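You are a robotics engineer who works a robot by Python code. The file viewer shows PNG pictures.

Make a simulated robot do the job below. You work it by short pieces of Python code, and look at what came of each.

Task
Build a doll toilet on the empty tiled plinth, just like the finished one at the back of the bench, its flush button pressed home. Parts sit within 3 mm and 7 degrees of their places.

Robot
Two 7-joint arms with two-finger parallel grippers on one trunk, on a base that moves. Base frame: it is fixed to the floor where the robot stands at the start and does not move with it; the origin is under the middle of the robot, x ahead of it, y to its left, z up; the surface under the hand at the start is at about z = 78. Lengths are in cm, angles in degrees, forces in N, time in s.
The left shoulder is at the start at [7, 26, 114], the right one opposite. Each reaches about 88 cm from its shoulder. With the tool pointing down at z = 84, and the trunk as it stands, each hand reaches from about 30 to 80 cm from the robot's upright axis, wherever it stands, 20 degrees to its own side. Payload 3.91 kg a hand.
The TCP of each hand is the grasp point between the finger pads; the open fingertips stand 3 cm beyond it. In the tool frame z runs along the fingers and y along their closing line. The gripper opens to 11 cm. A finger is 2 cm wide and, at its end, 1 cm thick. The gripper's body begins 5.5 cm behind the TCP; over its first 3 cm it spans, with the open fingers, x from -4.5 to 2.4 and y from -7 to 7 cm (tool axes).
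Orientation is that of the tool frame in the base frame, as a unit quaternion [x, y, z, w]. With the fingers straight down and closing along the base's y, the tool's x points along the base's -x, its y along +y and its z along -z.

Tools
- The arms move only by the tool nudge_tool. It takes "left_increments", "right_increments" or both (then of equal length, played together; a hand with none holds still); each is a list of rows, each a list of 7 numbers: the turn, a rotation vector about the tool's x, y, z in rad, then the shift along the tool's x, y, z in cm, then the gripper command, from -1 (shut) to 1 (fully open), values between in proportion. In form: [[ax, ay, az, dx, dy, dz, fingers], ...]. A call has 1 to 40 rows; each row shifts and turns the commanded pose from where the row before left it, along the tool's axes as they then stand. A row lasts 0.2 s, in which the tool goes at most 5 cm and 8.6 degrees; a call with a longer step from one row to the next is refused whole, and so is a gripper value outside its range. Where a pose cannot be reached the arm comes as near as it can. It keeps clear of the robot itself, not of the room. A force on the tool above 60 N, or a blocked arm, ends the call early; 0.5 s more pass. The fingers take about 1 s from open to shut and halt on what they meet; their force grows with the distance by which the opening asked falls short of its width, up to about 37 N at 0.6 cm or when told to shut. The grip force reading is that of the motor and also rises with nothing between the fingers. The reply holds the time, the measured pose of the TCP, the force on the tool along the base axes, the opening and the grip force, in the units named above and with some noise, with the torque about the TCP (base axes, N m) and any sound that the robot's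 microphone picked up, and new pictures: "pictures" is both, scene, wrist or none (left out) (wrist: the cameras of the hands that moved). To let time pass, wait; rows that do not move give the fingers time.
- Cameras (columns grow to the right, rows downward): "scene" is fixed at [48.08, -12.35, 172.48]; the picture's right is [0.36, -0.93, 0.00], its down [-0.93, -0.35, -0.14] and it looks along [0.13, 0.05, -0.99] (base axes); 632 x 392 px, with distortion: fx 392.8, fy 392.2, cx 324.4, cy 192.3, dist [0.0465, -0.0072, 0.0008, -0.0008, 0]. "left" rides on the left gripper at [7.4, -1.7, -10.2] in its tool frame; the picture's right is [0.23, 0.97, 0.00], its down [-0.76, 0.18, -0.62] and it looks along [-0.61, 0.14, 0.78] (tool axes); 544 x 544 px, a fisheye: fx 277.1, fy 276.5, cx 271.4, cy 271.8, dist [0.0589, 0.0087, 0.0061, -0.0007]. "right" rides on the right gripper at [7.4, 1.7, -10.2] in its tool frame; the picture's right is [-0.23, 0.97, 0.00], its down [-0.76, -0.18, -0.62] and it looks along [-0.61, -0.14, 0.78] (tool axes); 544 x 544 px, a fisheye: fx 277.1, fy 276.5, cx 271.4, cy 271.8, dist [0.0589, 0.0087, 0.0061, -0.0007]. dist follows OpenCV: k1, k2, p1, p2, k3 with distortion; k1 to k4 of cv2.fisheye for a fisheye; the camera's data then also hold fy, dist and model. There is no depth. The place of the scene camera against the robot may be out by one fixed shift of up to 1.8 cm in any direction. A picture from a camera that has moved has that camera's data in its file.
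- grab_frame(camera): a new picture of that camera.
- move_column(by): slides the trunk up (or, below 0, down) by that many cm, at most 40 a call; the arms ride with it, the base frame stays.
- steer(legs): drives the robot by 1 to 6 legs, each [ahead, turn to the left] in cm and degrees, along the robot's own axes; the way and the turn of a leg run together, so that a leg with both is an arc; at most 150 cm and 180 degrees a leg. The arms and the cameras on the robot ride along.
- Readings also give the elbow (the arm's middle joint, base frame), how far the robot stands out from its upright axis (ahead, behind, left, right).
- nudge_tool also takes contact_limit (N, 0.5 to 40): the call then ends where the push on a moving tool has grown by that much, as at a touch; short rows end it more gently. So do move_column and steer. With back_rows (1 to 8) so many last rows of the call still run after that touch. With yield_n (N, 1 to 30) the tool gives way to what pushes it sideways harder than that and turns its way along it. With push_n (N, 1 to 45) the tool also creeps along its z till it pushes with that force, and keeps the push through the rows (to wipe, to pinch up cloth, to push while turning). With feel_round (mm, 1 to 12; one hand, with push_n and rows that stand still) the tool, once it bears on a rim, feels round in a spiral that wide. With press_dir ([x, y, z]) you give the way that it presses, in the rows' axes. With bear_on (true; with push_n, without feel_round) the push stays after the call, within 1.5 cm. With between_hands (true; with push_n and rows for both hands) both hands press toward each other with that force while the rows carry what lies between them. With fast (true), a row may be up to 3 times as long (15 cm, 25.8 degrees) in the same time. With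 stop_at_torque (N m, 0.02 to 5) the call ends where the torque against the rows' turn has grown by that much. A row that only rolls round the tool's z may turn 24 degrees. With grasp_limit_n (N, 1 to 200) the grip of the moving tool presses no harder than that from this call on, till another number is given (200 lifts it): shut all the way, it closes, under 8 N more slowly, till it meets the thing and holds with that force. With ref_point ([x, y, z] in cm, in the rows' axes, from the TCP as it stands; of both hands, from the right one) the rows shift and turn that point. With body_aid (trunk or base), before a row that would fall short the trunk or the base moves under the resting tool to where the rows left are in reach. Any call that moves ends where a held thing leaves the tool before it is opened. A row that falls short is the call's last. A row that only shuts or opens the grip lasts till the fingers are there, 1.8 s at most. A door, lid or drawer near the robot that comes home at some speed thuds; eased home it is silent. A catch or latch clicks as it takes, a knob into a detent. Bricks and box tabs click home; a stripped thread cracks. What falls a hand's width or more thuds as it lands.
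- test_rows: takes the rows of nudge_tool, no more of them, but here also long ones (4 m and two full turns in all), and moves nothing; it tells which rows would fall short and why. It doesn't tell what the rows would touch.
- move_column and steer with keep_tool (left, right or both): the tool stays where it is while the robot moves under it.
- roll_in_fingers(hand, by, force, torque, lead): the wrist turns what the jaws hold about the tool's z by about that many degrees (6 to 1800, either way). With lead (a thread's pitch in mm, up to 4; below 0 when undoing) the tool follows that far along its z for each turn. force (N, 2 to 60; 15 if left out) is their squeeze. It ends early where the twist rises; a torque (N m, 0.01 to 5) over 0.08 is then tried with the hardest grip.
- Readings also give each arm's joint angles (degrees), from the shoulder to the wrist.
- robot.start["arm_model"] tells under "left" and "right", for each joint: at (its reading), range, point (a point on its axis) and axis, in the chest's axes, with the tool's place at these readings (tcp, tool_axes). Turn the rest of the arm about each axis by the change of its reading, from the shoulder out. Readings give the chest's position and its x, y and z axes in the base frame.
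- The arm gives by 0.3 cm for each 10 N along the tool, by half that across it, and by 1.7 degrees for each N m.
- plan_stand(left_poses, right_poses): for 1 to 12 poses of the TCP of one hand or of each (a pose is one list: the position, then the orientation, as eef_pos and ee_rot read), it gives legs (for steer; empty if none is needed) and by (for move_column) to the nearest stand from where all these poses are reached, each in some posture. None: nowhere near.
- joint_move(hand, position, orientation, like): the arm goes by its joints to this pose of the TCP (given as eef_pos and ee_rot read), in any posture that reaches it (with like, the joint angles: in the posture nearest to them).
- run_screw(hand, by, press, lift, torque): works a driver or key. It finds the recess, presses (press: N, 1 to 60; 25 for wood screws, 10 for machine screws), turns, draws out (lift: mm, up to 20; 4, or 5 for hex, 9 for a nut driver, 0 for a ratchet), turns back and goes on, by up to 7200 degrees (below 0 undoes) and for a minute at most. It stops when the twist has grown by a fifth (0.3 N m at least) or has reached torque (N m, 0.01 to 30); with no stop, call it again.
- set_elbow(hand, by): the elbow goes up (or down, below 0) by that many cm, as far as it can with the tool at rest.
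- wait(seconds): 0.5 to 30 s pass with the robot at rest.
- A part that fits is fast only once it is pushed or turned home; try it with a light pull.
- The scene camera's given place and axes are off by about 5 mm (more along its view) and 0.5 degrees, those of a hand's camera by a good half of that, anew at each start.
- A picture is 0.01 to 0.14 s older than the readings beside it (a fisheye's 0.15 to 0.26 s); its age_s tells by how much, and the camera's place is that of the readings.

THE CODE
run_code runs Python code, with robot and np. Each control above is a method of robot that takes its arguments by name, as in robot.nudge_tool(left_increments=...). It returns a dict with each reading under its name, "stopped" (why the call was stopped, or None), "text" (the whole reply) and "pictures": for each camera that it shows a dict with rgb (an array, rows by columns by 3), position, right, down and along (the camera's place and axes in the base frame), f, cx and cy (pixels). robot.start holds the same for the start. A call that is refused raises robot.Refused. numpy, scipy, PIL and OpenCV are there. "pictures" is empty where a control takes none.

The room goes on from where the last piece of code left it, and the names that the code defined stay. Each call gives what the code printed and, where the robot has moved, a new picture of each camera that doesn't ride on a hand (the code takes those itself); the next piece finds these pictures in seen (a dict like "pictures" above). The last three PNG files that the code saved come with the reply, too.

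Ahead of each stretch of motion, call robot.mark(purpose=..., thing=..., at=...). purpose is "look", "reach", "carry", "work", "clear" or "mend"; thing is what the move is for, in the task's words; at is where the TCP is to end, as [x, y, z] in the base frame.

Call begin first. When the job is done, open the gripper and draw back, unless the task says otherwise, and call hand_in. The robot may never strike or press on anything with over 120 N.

Request:
begin()

```text
The code runs in /workdir/runs/start0.
clock: 0.0
left_eef_pos: [45.32, 5.85, 102.95]
left_ee_rot: [0.0, 1.0, 0.0, 0.0]
left_contact_force: [1.0, -0.8, -0.1]
left_moment: [0.02, -0.01, 0.0]
left_grip_width: 11.01
left_finger_force: 0.1
left_joint angles: [121.0, 9.5, -101.8, 107.8, -74.2, 27.1, -171.1]
left_elbow: [39.64, 29.5, 132.73]
right_eef_pos: [52.45, -34.05, 104.05]
right_ee_rot: [0.0, 1.0, 0.0, 0.0]
right_contact_force: [0.3, 0.3, -0.7]
right_moment: [0.0, -0.02, -0.02]
right_grip_width: 10.97
right_finger_force: 0.1
right_joint angles: [126.0, 39.9, -117.2, 98.4, -83.6, 26.2, 143.4]
right_elbow: [32.72, -48.4, 130.98]
trunk travel left (down, up): [-65.0, 29.0]
robot x, y, heading: [-0.14, -0.06, 0.1]
stands out: [57.8, 28.4, 35.7, 56.3]
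chest position: [0.13, 0.03, 113.82]
chest axes: [[1.0, 0.0, -0.0002], [0.0, 1.0, 0.0001], [0.0002, -0.0001, 1.0]]
at 0 s; pictures: scene
```

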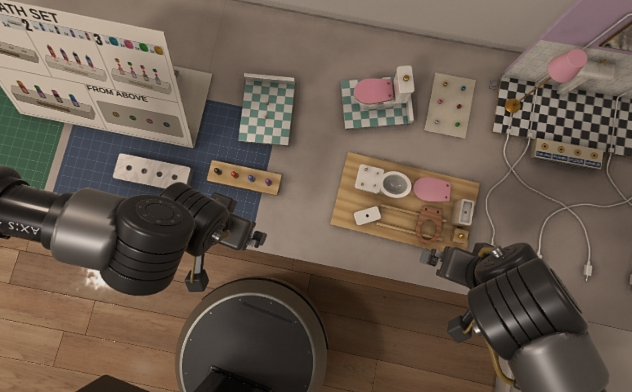

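```python
from PIL import Image
import cv2, json
print(robot.start.keys())
print({k:(v if k not in('pictures',) else None) for k,v in robot.start.items()})
def save(p,name,box=None,s=1):
    im=Image.fromarray(p['rgb'])
    if box: im=im.crop(box)
    if s!=1: im=im.resize((int(im.width*s),int(im.height*s)),Image.LANCZOS)
    im.save(name)
sc=robot.grab_frame(camera='scene')
print(sc.keys())
S=sc['pictures']['scene']
print({k:v for k,v in S.items() if k!='rgb'})
L=robot.grab_frame(camera='left')['pictures']['left']
R=robot.grab_frame(camera='right')['pictures']['right']
print({k:v for k,v in R.items() if k!='rgb'})
save(S,'s.png',(220,40,500,270),4)
save(L,'l.png',None,2)
save(R,'r.png',None,2)
```

```text
dict_keys(['stopped', 'text', 'clock', 'left_eef_pos', 'left_ee_rot', 'left_contact_force', 'left_moment', 'left_grip_width', 'left_finger_force', 'left_joint angles', 'left_elbow', 'right_eef_pos', 'right_ee_rot', 'right_contact_force', 'right_moment', 'right_grip_width', 'right_finger_force', 'right_joint angles', 'right_elbow', 'trunk travel left (down, up)', 'robot x, y, heading', 'stands out', 'chest position', 'chest axes', 'pictures', 'arm_model'])
{'stopped': None, 'text': 'clock: 0.0\nleft_eef_pos: [45.32, 5.85, 102.95]\nleft_ee_rot: [0.0, 1.0, 0.0, 0.0]\nleft_contact_force: [1.0, -0.8, -0.1]\nleft_moment: [0.02, -0.01, 0.0]\nleft_grip_width: 11.01\nleft_finger_force: 0.1\nleft_joint angles: [121.0, 9.5, -101.8, 107.8, -74.2, 27.1, -171.1]\nleft_elbow: [39.64, 29.5, 132.73]\nright_eef_pos: [52.45, -34.05, 104.05]\nright_ee_rot: [0.0, 1.0, 0.0, 0.0]\nright_contact_force: [0.3, 0.3, -0.7]\nright_moment: [0.0, -0.02, -0.02]\nright_grip_width: 10.97\nright_finger_force: 0.1\nright_joint angles: [126.0, 39.9, -117.2, 98.4, -83.6, 26.2, 143.4]\nright_elbow: [32.72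, -48.4, 130.98]\ntrunk travel left (down, up): [-65.0, 29.0]\nrobot x, y, heading: [-0.14, -0.06, 0.1]\nstands out: [57.8, 28.4, 35.7, 56.3]\nchest position: [0.13, 0.03, 113.82]\nchest axes: [[1.0, 0.0, -0.0002], [0.0, 1.0, 0.0001], [0.0002, -0.0001, 1.0]]', 'clock': 0.0, 'left_eef_pos': [45.32, 5.85, 102.95], 'left_ee_rot': [0.0, 1.0, 0.0, 0.0], 'left_contact_force': [1.0, -0.8, -0.1], 'left_moment': [0.02, -0.01, 0.0], 'left_grip_width': 11.01, 'left_finger_force': 0.1, 'left_joint angles': [121.0, 9.5, -101.8, 107.8, -74.2, 27.1, -171.1], 'left_elbow': [39.64, 29.5, 132.73], 'right_eef_pos': [52.45, -34.05, 104.05], 'right_ee_rot': [0.0, 1.0, 0.0, 0.0], 'right_contact_force': [0.3, 0.3, -0.7], 'right_moment': [0.0, -0.02, -0.02], 'right_grip_width': 10.97, 'right_finger_force': 0.1, 'right_joint angles': [126.0, 39.9, -117.2, 98.4, -83.6, 26.2, 143.4], 'right_elbow': [32.72, -48.4, 130.98], 'trunk travel left (down, up)': [-65.0, 29.0], 'robot x, y, heading': [-0.14, -0.06, 0.1], 'stands out': [57.8, 28.4, 35.7, 56.3], 'chest position': [0.13, 0.03, 113.82], 'chest axes': [[1.0, 0.0, -0.0002], [0.0, 1.0, 0.0001], [0.0002, -0.0001, 1.0]], 'pictures': None, 'arm_model': {'left': {'at': [120.95, 9.48, -101.76, 107.8, -74.2, 27.05, -171.06], 'range': [[-66.0, 170.0], [-23.0, 147.0], [-147.0, 147.0], [2.0, 144.0], [-84.0, 84.0], [-115.0, 115.0], [-172.0, 172.0]], 'point': [[6.98, 18.79, 0.01], [6.98, 26.03, 0.01], [16.58, 27.9, 5.77], [39.74, 29.27, 18.92], [41.84, 6.33, 14.71], [45.32, 5.78, 7.81], [45.32, 5.78, 2.31]], 'axis': [[0.0, -1.0, 0.0001], [-0.5145, 0.0001, 0.8575], [-0.8458, -0.1647, -0.5074], [0.4749, 0.2008, -0.8568], [-0.8796, 0.1384, -0.4551], [0.1555, 0.9878, -0.0001], [-0.0003, 0.0001, 1.0]], 'slides': [False, False, False, False, False, False, False],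 'tcp': [45.33, 5.78, -11.19], 'tool_axes': [[-1.0, 0.0, -0.0003], [0.0, 1.0, -0.0001], [0.0003, -0.0001, -1.0]]}, 'right': {'at': [126.03, 39.92, -117.17, 98.42, -83.65, 26.19, 143.41], 'range': [[-66.0, 170.0], [-23.0, 147.0], [-147.0, 147.0], [2.0, 144.0], [-84.0, 84.0], [-115.0, 115.0], [-172.0, 172.0]], 'point': [[6.98, -18.76, 0.01], [6.98, -26.0, 0.01], [14.02, -33.28, 5.14], [32.71, -48.16, 16.99], [49.6, -31.98, 16.05], [52.35, -34.02, 9.1], [52.35, -34.02, 3.6]], 'axis': [[0.0, -1.0, 0.0001], [0.5883, -0.0001, -0.8086], [0.6202, -0.6416, 0.4513], [-0.2865, 0.3503, 0.8917], [0.7204, -0.5348, 0.4416], [0.596, 0.803, 0.0001], [0.0002, 0.0, -1.0]], 'slides': [False, False, False, False, False, False, False], 'tcp': [52.36, -34.02, -9.9], 'tool_axes': [[-1.0, -0.0001, -0.0002], [-0.0001, 1.0, 0.0], [0.0002, 0.0, -1.0]]}}}
dict_keys(['stopped', 'text', 'taken', 'pictures'])
{'position': array([ 48.08, -12.35, 172.48]), 'right': array([ 0.3566, -0.9343,  0.    ]), 'down': array([-0.9257, -0.3533, -0.135 ]), 'along': array([ 0.1261,  0.0481, -0.9908]), 'f': 392.8, 'cx': 324.4, 'cy': 192.3, 'fy': 392.2, 'dist': array([ 0.0465, -0.0072,  0.0008, -0.0008,  0.    ]), 'model': 'radial', 'age_s': 0.089}
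{'position': array([ 45.14, -32.51, 114.33]), 'right': array([2.265e-01, 9.740e-01, 2.000e-04]), 'down': array([ 0.7614, -0.1773,  0.6235]), 'along': array([ 0.6074, -0.1412, -0.7818]), 'f': 277.1, 'cx': 271.4, 'cy': 271.8, 'fy': 276.5, 'dist': array([ 0.0589,  0.0087,  0.0061, -0.0007]), 'model': 'fisheye', 'age_s': 0.186}
at 0 s; pictures: s.png, l.png, r.png
```

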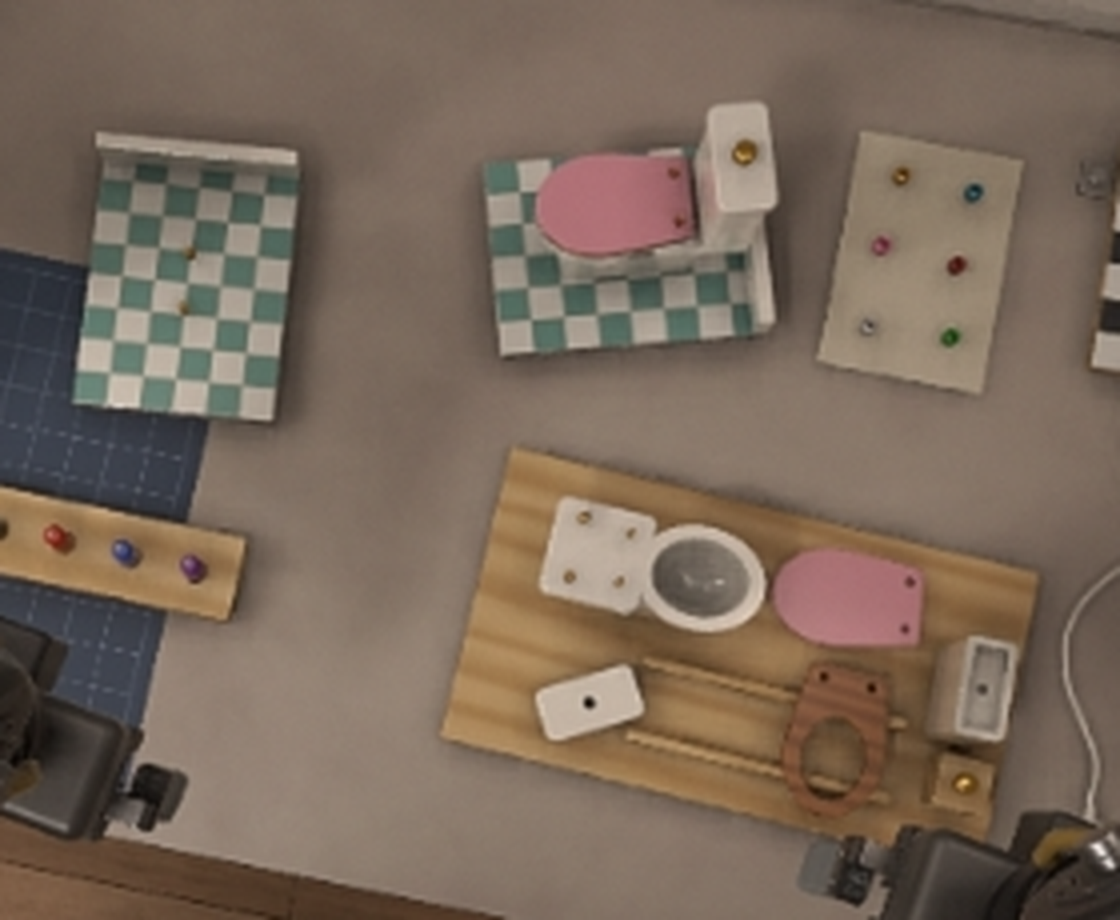

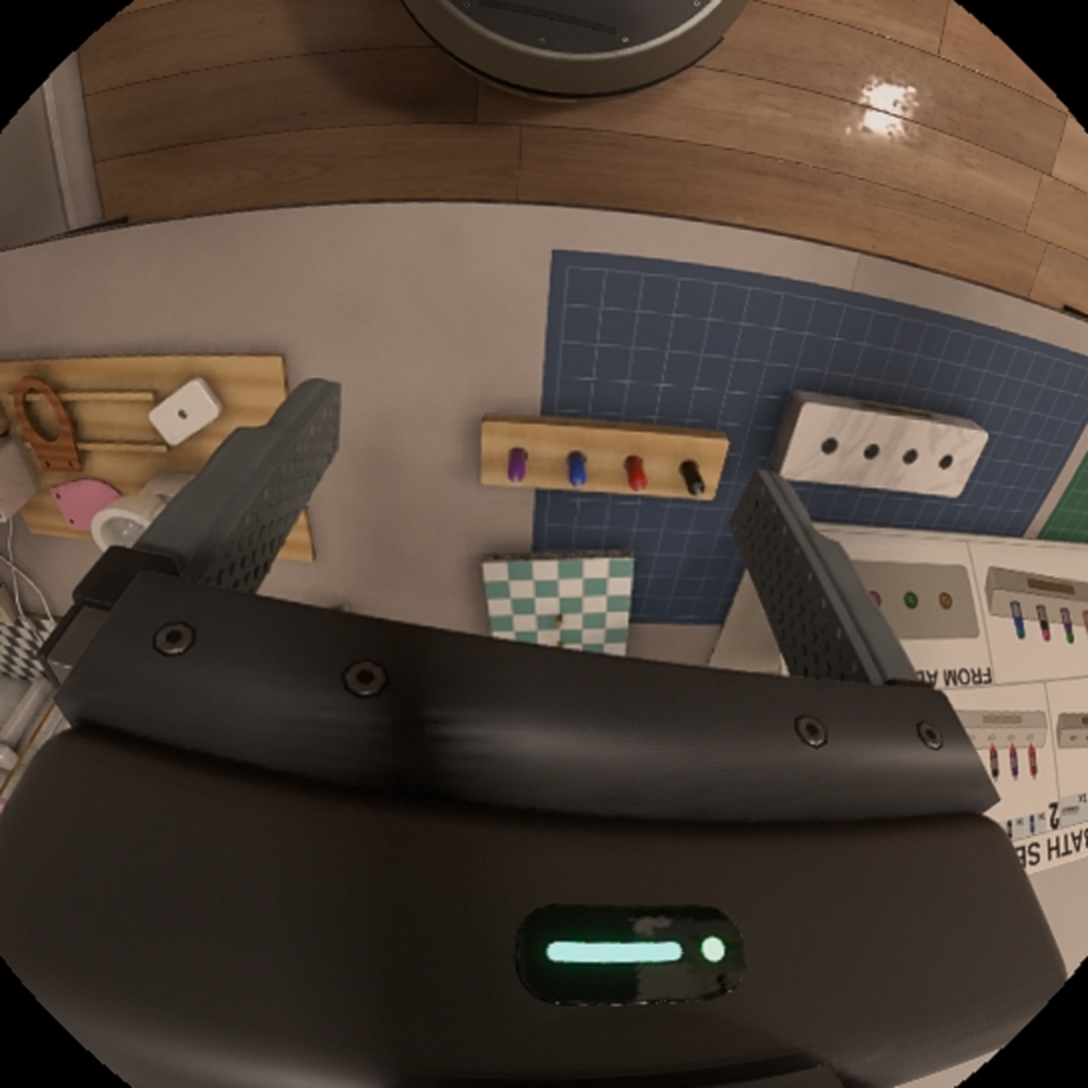

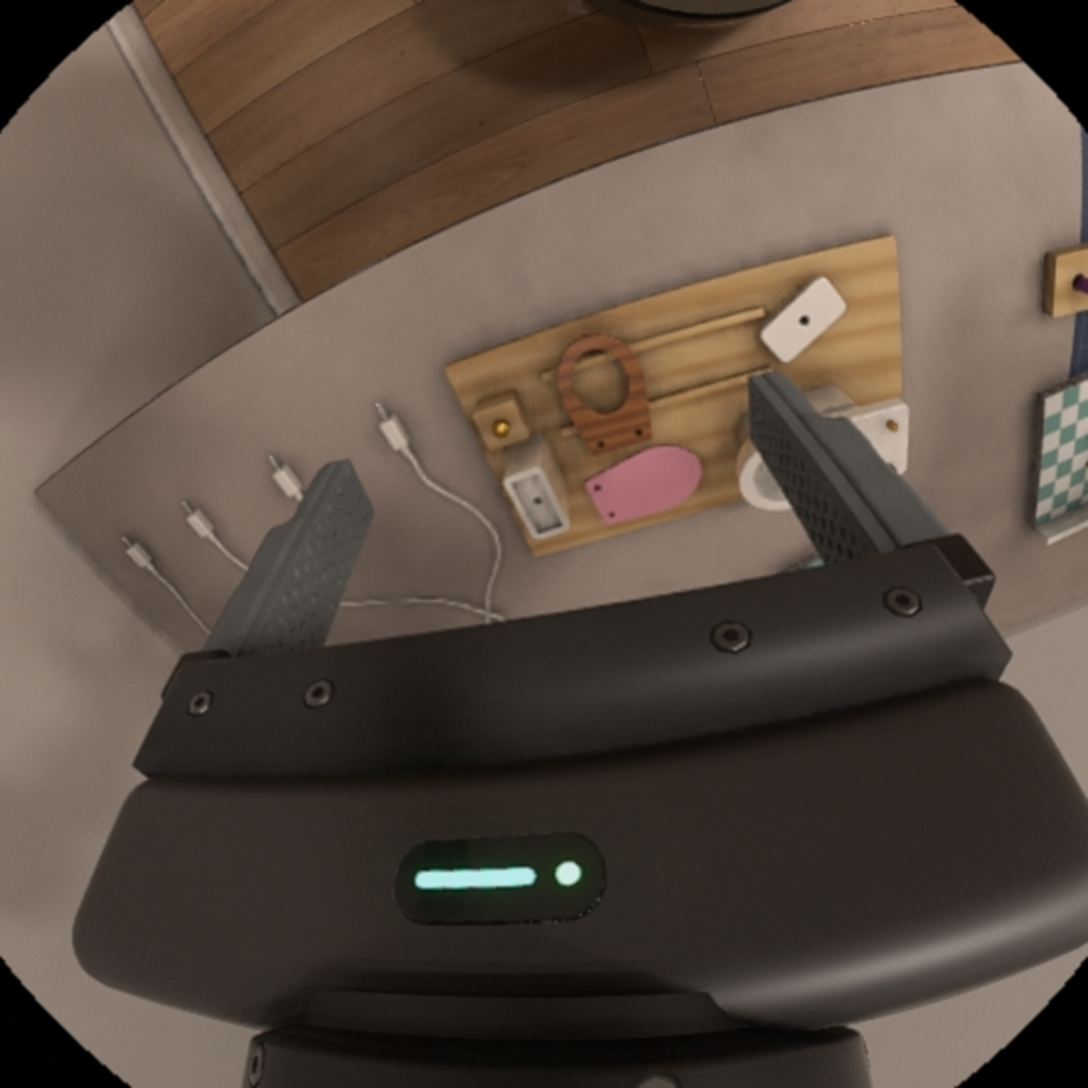

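```python
from scipy.spatial.transform import Rotation as Rot
from scipy.optimize import least_squares
def grab(cam,n=4):
    ps=[robot.grab_frame(camera=cam)['pictures'][cam] for i in range(n)]
    p=dict(ps[-1]); p['rgb']=np.clip(np.mean([q['rgb'].astype(float) for q in ps],0)+.5,0,255).astype(np.uint8)
    for k in ('position','right','down','along'):
        p[k]=np.mean([np.array(q[k],float) for q in ps],0)
    return p
def camR(p):
    M=np.array([p['right'],p['down'],p['along']],float)
    u,s,vt=np.linalg.svd(M); return u@vt
def proj(p,X):
    X=np.asarray(X,float); sh=X.shape[:-1]
    c=(X.reshape(-1,3)-np.asarray(p['position']))@camR(p).T
    d=p['dist']
    if p['model']=='fisheye':
        r=np.hypot(c[:,0],c[:,1])+1e-12; th=np.arctan2(r,c[:,2])
        td=th*(1+d[0]*th**2+d[1]*th**4+d[2]*th**6+d[3]*th**8)
        x=c[:,0]/r*td; y=c[:,1]/r*td
    else:
        a=c[:,0]/c[:,2]; b=c[:,1]/c[:,2]; r2=a*a+b*b
        k=1+d[0]*r2+d[1]*r2**2+d[4]*r2**3
        x=a*k+2*d[2]*a*b+d[3]*(r2+2*a*a); y=b*k+d[2]*(r2+2*b*b)+2*d[3]*a*b
    return np.stack([x*p['f']+p['cx'],y*p['fy']+p['cy']],-1).reshape(sh+(2,))
def ray(p,uv):
    uv=np.asarray(uv,float).reshape(-1,2)
    x=(uv[:,0]-p['cx'])/p['f']; y=(uv[:,1]-p['cy'])/p['fy']; d=p['dist']
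    if p['model']=='fisheye':
        td=np.hypot(x,y)+1e-12; th=td.copy()
        for i in range(30):
            th=td/(1+d[0]*th**2+d[1]*th**4+d[2]*th**6+d[3]*th**8)
        c=np.stack([x/td*np.sin(th),y/td*np.sin(th),np.cos(th)],-1)
    else:
        a=x.copy();b=y.copy()
        for i in range(30):
            r2=a*a+b*b;k=1+d[0]*r2+d[1]*r2**2+d[4]*r2**3
            a,b=(x-2*d[2]*a*b-d[3]*(r2+2*a*a))/k,(y-d[2]*(r2+2*b*b)-2*d[3]*a*b)/k
        c=np.stack([a,b,np.ones_like(a)],-1); c/=np.linalg.norm(c,axis=1,keepdims=True)
    return c@camR(p)
def onz(p,uv,z):
    r=ray(p,uv); o=np.asarray(p['position'])
    X=o+r*((z-o[2])/r[:,2])[:,None]
    return X[0] if len(X)==1 else X
def tri(obs):
    A=np.zeros((3,3));b=np.zeros(3)
    for p,uv in obs:
        r=ray(p,uv)[0];M=np.eye(3)-np.outer(r,r);A+=M;b+=M@p['position']
    X=np.linalg.solve(A,b)
    return X,[np.round(proj(p,X)-uv,1) for p,uv in obs]
def ortho(p,cx,cy,z,h=8,w=None,s=60,grid=True):
    # up = +x, left=+y
    w=w or h
    n=int(2*h*s);m=int(2*w*s)
    ii,jj=np.mgrid[0:n,0:m]
    X=np.stack([cx+h-ii/s,cy+w-jj/s,np.full((n,m),z,float)],-1)
    uv=proj(p,X).astype(np.float32)
    im=cv2.remap(p['rgb'],uv[...,0],uv[...,1],cv2.INTER_CUBIC)
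    if grid:
        st=1 if h<=8 else 2
        for x in np.arange(np.ceil((cx-h)/st)*st,cx+h,st):
            i=int(round((cx+h-x)*s)); cv2.line(im,(0,i),(10,i),(255,255,0),1); cv2.putText(im,'%g'%x,(12,i+4),0,.4,(255,255,0),1)
            for y in np.arange(np.ceil((cy-w)/st)*st,cy+w,st):
                j=int(round((cy+w-y)*s)); cv2.circle(im,(j,i),1,(0,255,255),-1)
        for y in np.arange(np.ceil((cy-w)/st)*st,cy+w,st):
            j=int(round((cy+w-y)*s)); cv2.line(im,(j,0),(j,10),(255,255,0),1); cv2.putText(im,'%g'%y,(j-12,22),0,.4,(255,255,0),1)
    return im
def crop(p,box,s,pts=None):
    x0,y0,x1,y1=box
    im=cv2.resize(p['rgb'][y0:y1,x0:x1],None,fx=s,fy=s,interpolation=cv2.INTER_CUBIC)
    st=10 if s>=5 else 20
    for x in range((x0//st+1)*st,x1,st):
        j=int((x-x0+.5)*s); cv2.line(im,(j,0),(j,8),(255,255,0),1); cv2.putText(im,str(x),(j-12,20),0,.38,(255,255,0),1)
    for y in range((y0//st+1)*st,y1,st):
        i=int((y-y0+.5)*s); cv2.line(im,(0,i),(8,i),(255,255,0),1); cv2.putText(im,str(y),(10,i+4),0,.38,(255,255,0),1)
    if pts is not None:
        for u,v in np.asarray(pts).reshape(-1,2):
            cv2.circle(im,(int(round((u-x0+.5)*s-.5)),int(round((v-y0+.5)*s-.5))),1,(0,255,0),-1)
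    return im
def sv(im,n): Image.fromarray(im).save(n)
S0=grab('scene',10);L0=grab('left',8);R0=grab('right',8)
sv(crop(S0,(325,140,490,260),7),'a.png')
sv(crop(S0,(230,55,430,155),6),'b.png')
sv(crop(R0,(210,105,470,285),5),'c.png')
```

```text
at 0 s; pictures: a.png, b.png, c.png
```

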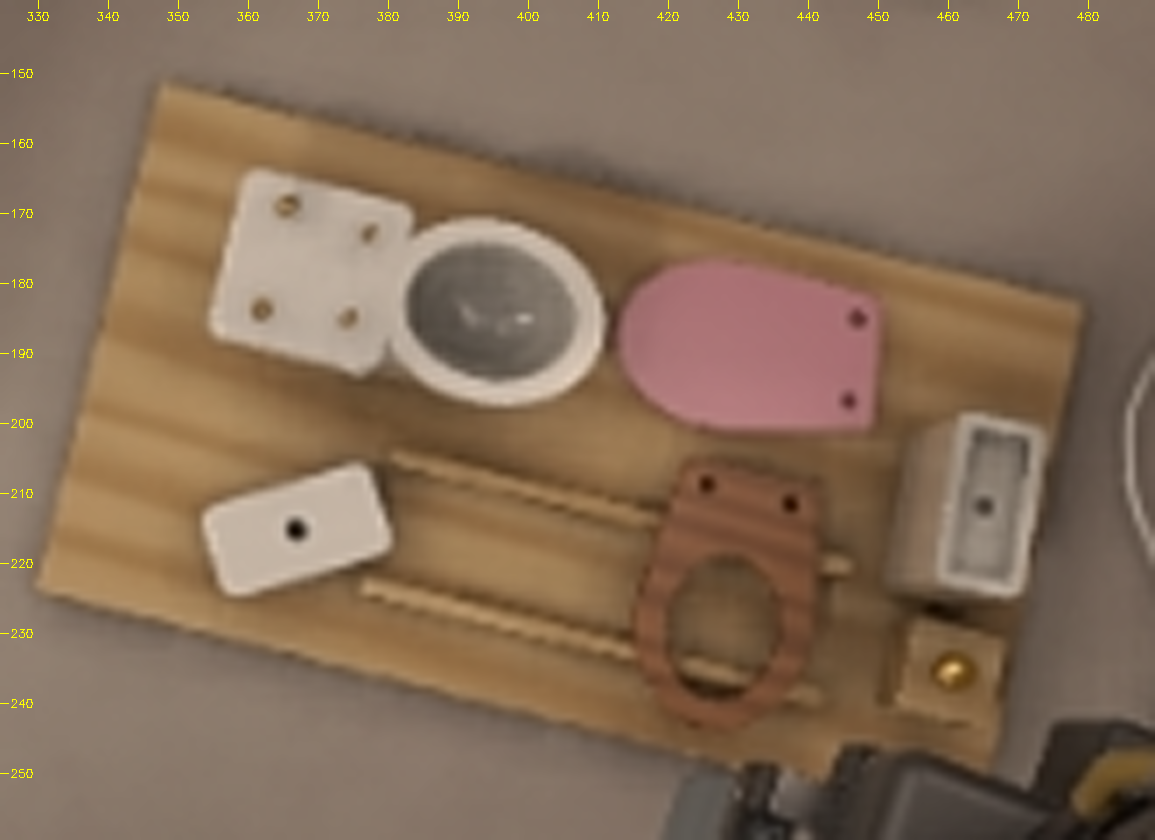

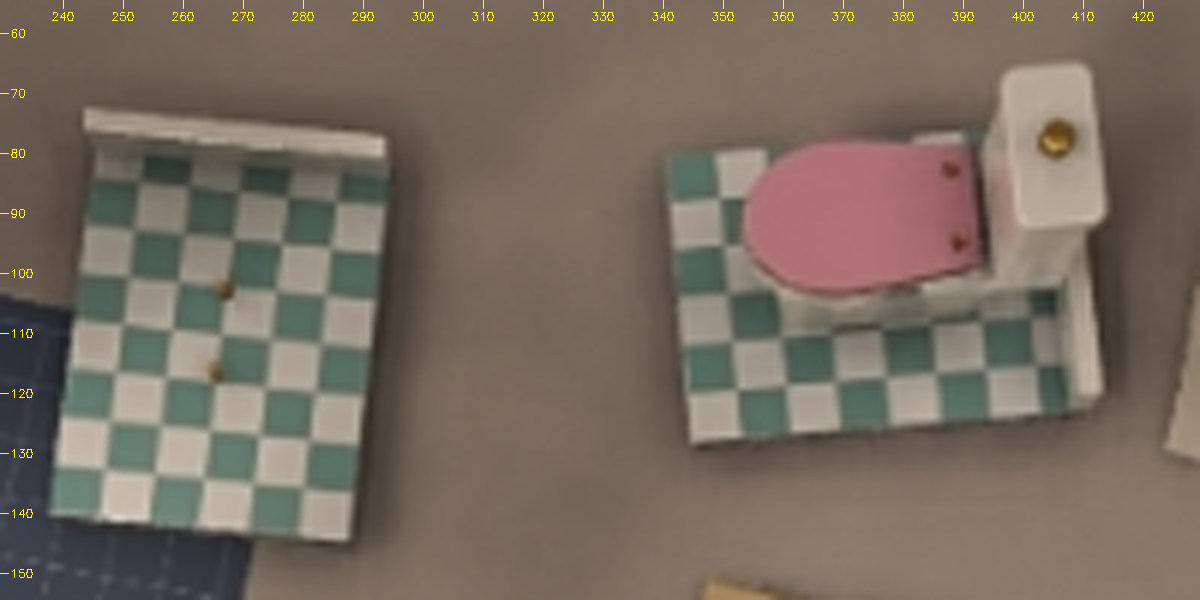

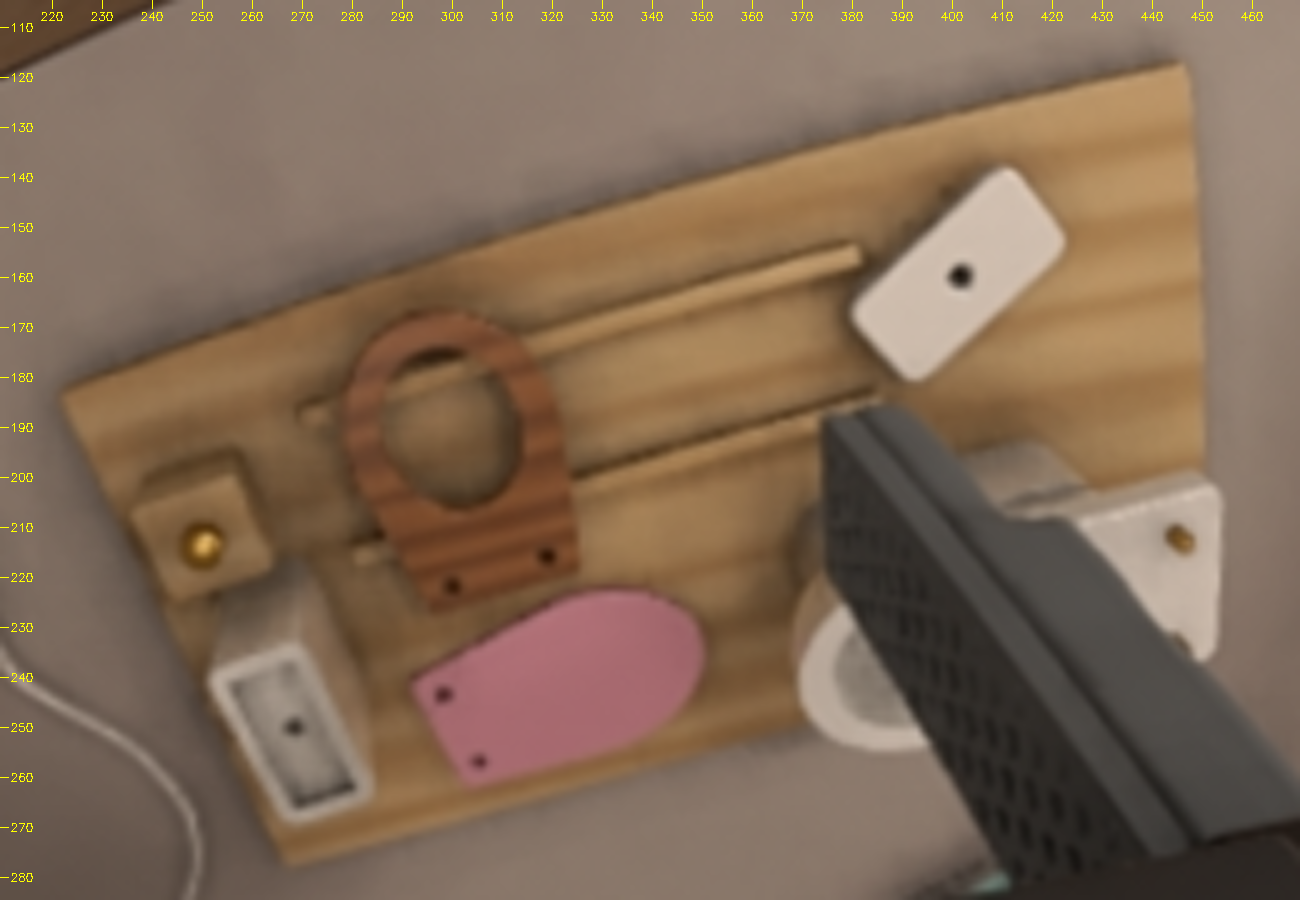

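```python
sv(crop(L0,(0,165,175,295),7),'a.png')
sv(crop(L0,(225,195,385,335),7),'b.png')
sv(crop(S0,(105,140,290,205),6),'c.png')
print(L0['position'],R0['position'])
```

```text
[ 37.86   4.   113.07] [ 45.14 -32.51 114.33]
at 0 s; pictures: a.png, b.png, c.png
```

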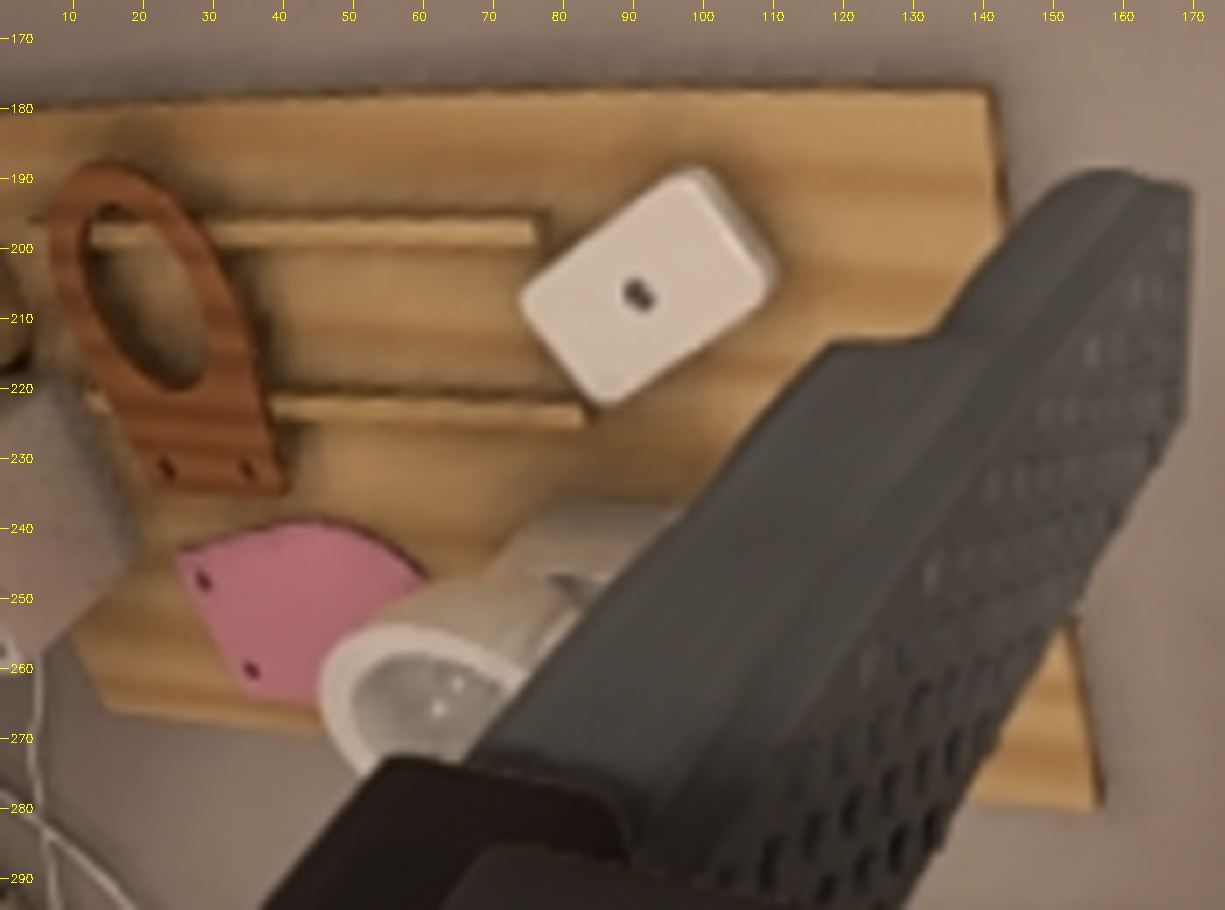

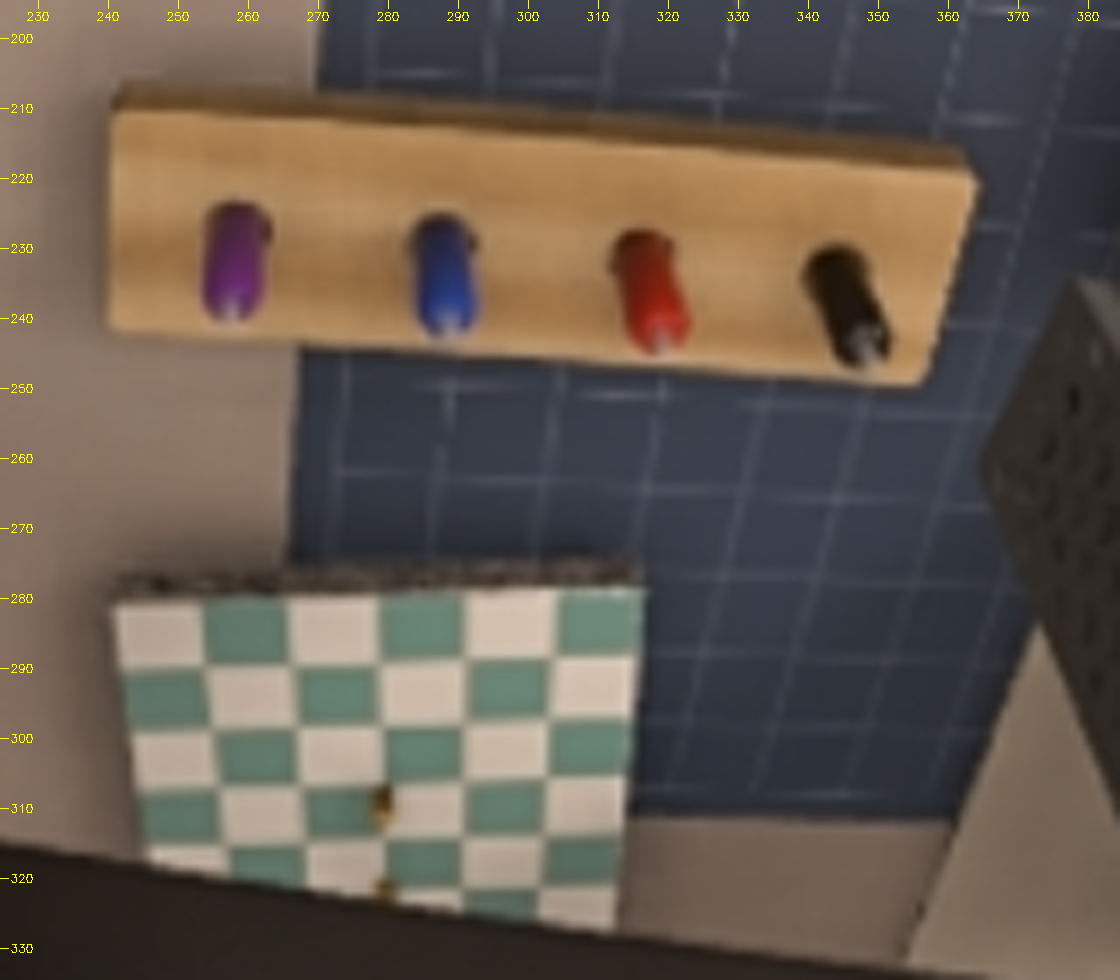

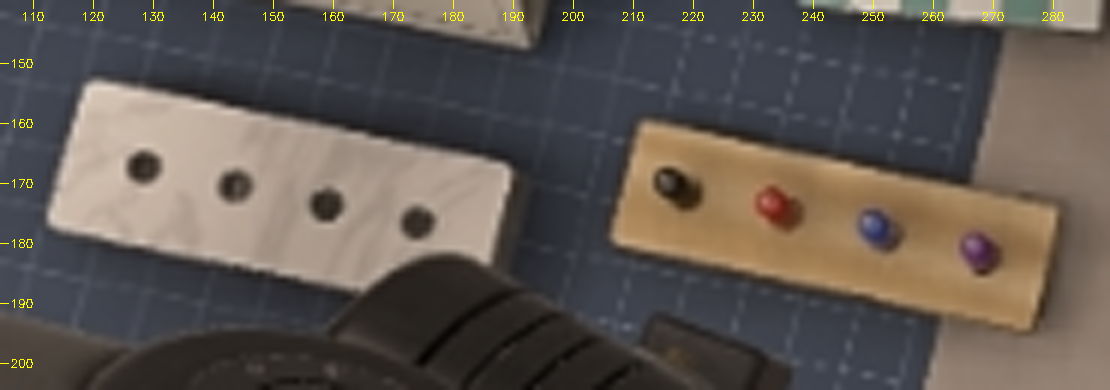

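```python
def blob(p,uv,r=3,dark=True):
    g=p['rgb'].astype(float).mean(2) if True else None
    u,v=uv
    for it in range(5):
        x0,y0=int(round(u)),int(round(v))
        R_=int(r+2)
        yy,xx=np.mgrid[y0-R_:y0+R_+1,x0-R_:x0+R_+1]
        w=g[yy,xx]; d=np.hypot(xx-u,yy-v)
        bg=np.median(w[(d>r)&(d<r+1.5)])
        ww=(bg-w) if dark else (w-bg)
        ww=np.clip(ww-0.3*ww[d<=r].max(),0,None)*(d<=r)
        u,v=(ww*xx).sum()/ww.sum(),(ww*yy).sum()/ww.sum()
    return np.array([u,v])
O={
'tlid':{'S':blob(S0,(366.8,215.1)),'R':blob(R0,(401.7,159.7),4),'L':blob(L0,(90.8,206.6),4)},
'seatA':{'S':blob(S0,(425.5,208.6),2.2),'R':blob(R0,(318.9,215.7)),'L':blob(L0,(34.8,231.5),2.5)},
'seatB':{'S':blob(S0,(437.4,211.4),2.2),'R':blob(R0,(299.9,221.7)),'L':blob(L0,(23.4,231.5),2.5)},
'pinkN':{'S':blob(S0,(445.8,196.8),2.2),'R':blob(R0,(298.3,243.3)),'L':blob(L0,(28.6,247.4),2.2)},
'pinkF':{'S':blob(S0,(447.1,184.9),2.2),'R':blob(R0,(305.3,256.9)),'L':blob(L0,(35.4,260.2),2.2)},
'tank':{'S':blob(S0,(465.1,211.8),2.2),'R':blob(R0,(268.3,249.9),2.5)},
'button':{'S':(460.6,235.2),'R':(250.1,213.7)},
'trayNL':{'S':(329.9,223.2),'R':(446.7,117.1),'L':(140.9,177.6)},
'trayFL':{'S':(347.6,151.4),'L':(157.1,279.6)},
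'trayFR':{'S':(479.4,182.8),'R':(266.7,277.7),'L':(14.6,265.8)},
'plNL':{'S':(237.8,140.2),'L':(316.5,278.6)},
'plNR':{'S':(287.8,144.6),'L':(240.4,280.9)},
'rackNL':{'S':(206.3,179.8),'L':(364.3,220.3)},
'rackFL':{'S':(211.3,159.7),'L':(355.9,249.6)},
'rackFR':{'S':(281,174),'L':(240,241.3)},
'rackNR':{'S':(276.6,194.5),'L':(240.5,210.1)},
'pegTN':{'S':(361.9,183.6),'R':(445.7,212.5)},
}
C={'S':S0,'L':L0,'R':R0}
for k,o in O.items():
    X,e=tri([(C[c],np.array(uv)) for c,uv in o.items()])
    print(k,X.round(2),list(o),e)
def adj(p,x):
    q=dict(p); M=camR(p)@Rot.from_rotvec(np.radians(x[3:])).as_matrix().T
    q['position']=p['position']+x[:3]; q['right'],q['down'],q['along']=M
    return q
names=list(O)
X0=np.array([tri([(C[c],np.array(uv)) for c,uv in O[k].items()])[0] for k in names])
def res(x):
    cs={c:adj(C[c],x[6*i:6*i+6]) for i,c in enumerate('SLR')}
    r=[x[:3]/1.0,x[3:6]/.4,x[6:9]/.2,x[9:12]/.25,x[12:15]/.2,x[15:18]/.25]
    for k,X in zip(names,x[18:].reshape(-1,3)):
        for c,uv in O[k].items(): r.append((proj(cs[c],X)-uv)/.35)
    return np.concatenate(r)
s=least_squares(res,np.r_[np.zeros(18),X0.ravel()],loss='soft_l1')
print(s.x[:18].reshape(3,6).round(2),s.cost)
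for k,X in zip(names,s.x[18:].reshape(-1,3)): print(k,X.round(2))
S0a,L0a,R0a=[adj(C[c],s.x[6*i:6*i+6]) for i,c in enumerate('SLR')]
```

```text
tlid [ 57.83 -18.47  80.02] ['S', 'R', 'L'] [array([-3.4,  0.9]), array([-3.5,  3.3]), array([-1.6,  0.7])]
seatA [ 64.2  -30.72  79.93] ['S', 'R', 'L'] [array([-3.9,  0.9]), array([-4.4,  4.3]), array([-0.2,  0.3])]
seatB [ 64.63 -33.52  79.87] ['S', 'R', 'L'] [array([-4.1,  0.5]), array([-4.6,  4.4]), array([-0.2, -0. ])]
pinkN [ 68.83 -34.47  78.94] ['S', 'R', 'L'] [array([-4. ,  0.7]), array([-4.3,  4.3]), array([ 0.2, -0.1])]
pinkF [ 71.67 -33.83  78.88] ['S', 'R', 'L'] [array([-4.2,  0.6]), array([-4.4,  4.5]), array([ 0. , -0.4])]
tank [ 66.48 -38.67  82.51] ['S', 'R'] [array([-4.4, -0.1]), array([-5.5,  3.9])]
button [ 61.3  -39.98  80.67] ['S', 'R'] [array([-4.2, -0.1]), array([-5.3,  4.1])]
trayNL [ 53.01 -11.    78.54] ['S', 'R', 'L'] [array([-3.4,  1.1]), array([-3.2,  2.6]), array([-2.4,  1.4])]
trayFL [72.03 -9.21 77.03] ['S', 'L'] [array([-0.7, -0.8]), array([-1.2, -0.9])]
trayFR [ 75.09 -41.07  78.22] ['S', 'R', 'L'] [array([-4.1,  0.7]), array([-4.3,  4.6]), array([ 0.9, -0.4])]
plNL [64.52 17.26 78.32] ['S', 'L'] [array([-2.2, -0.6]), array([-3.2, -0.7])]
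plNR [68.13  5.34 77.84] ['S', 'L'] [array([-1.4, -0.9]), array([-2.2, -1.1])]
rackNL [52.53 20.48 78.57] ['S', 'L'] [array([-2.5, -0.1]), array([-4. , -0.1])]
rackFL [57.56 21.31 78.53] ['S', 'L'] [array([-2.4, -0.2]), array([-3.6, -0.3])]
rackFR [60.73  4.15 77.37] ['S', 'L'] [array([-1. , -0.8]), array([-1.7, -1. ])]
rackNR [55.68  3.33 76.98] ['S', 'L'] [array([-1. , -0.9]), array([-1.8, -1.3])]
pegTN [ 63.25 -14.87  86.38] ['S', 'R'] [array([-2.5,  1.8]), array([-2.6,  4.8])]
[[-0.15  0.42 -0.6   0.51  0.34  0.1 ]
 [ 0.09  0.03 -0.19  0.36  0.08 -0.06]
 [-0.08 -0.05  0.26 -0.2  -0.17  0.12]] 6.793398597004863
tlid [ 57.61 -17.89  79.77]
seatA [ 63.91 -30.11  79.79]
seatB [ 64.34 -32.9   79.74]
pinkN [ 68.46 -33.82  78.91]
pinkF [ 71.25 -33.15  78.88]
tank [ 65.82 -37.85  83.2 ]
button [ 60.78 -39.18  81.27]
trayNL [ 52.77 -10.39  78.29]
trayFL [70.68 -8.21 78.32]
trayFR [ 74.53 -40.27  78.37]
plNL [63.52 17.47 79.59]
plNR [66.88  5.86 79.29]
rackNL [51.9  20.65 79.77]
rackFL [56.82 21.47 79.68]
rackFR [59.57  4.65 79.22]
rackNR [54.62  3.87 79.26]
pegTN [ 63.2  -14.05  85.63]
at 0 s; pictures: none, as the robot has not moved
```

```python
sv(ortho(S0a,66,-24,84.7,h=12,w=20,s=30),'a.png')
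sv(ortho(S0a,77,-6,79.3,h=16,w=26,s=24),'b.png')
sv(ortho(R0a,64,-24,84.7,h=12,w=20,s=30),'c.png')
```

```text
at 0 s; pictures: a.png, b.png, c.png
```

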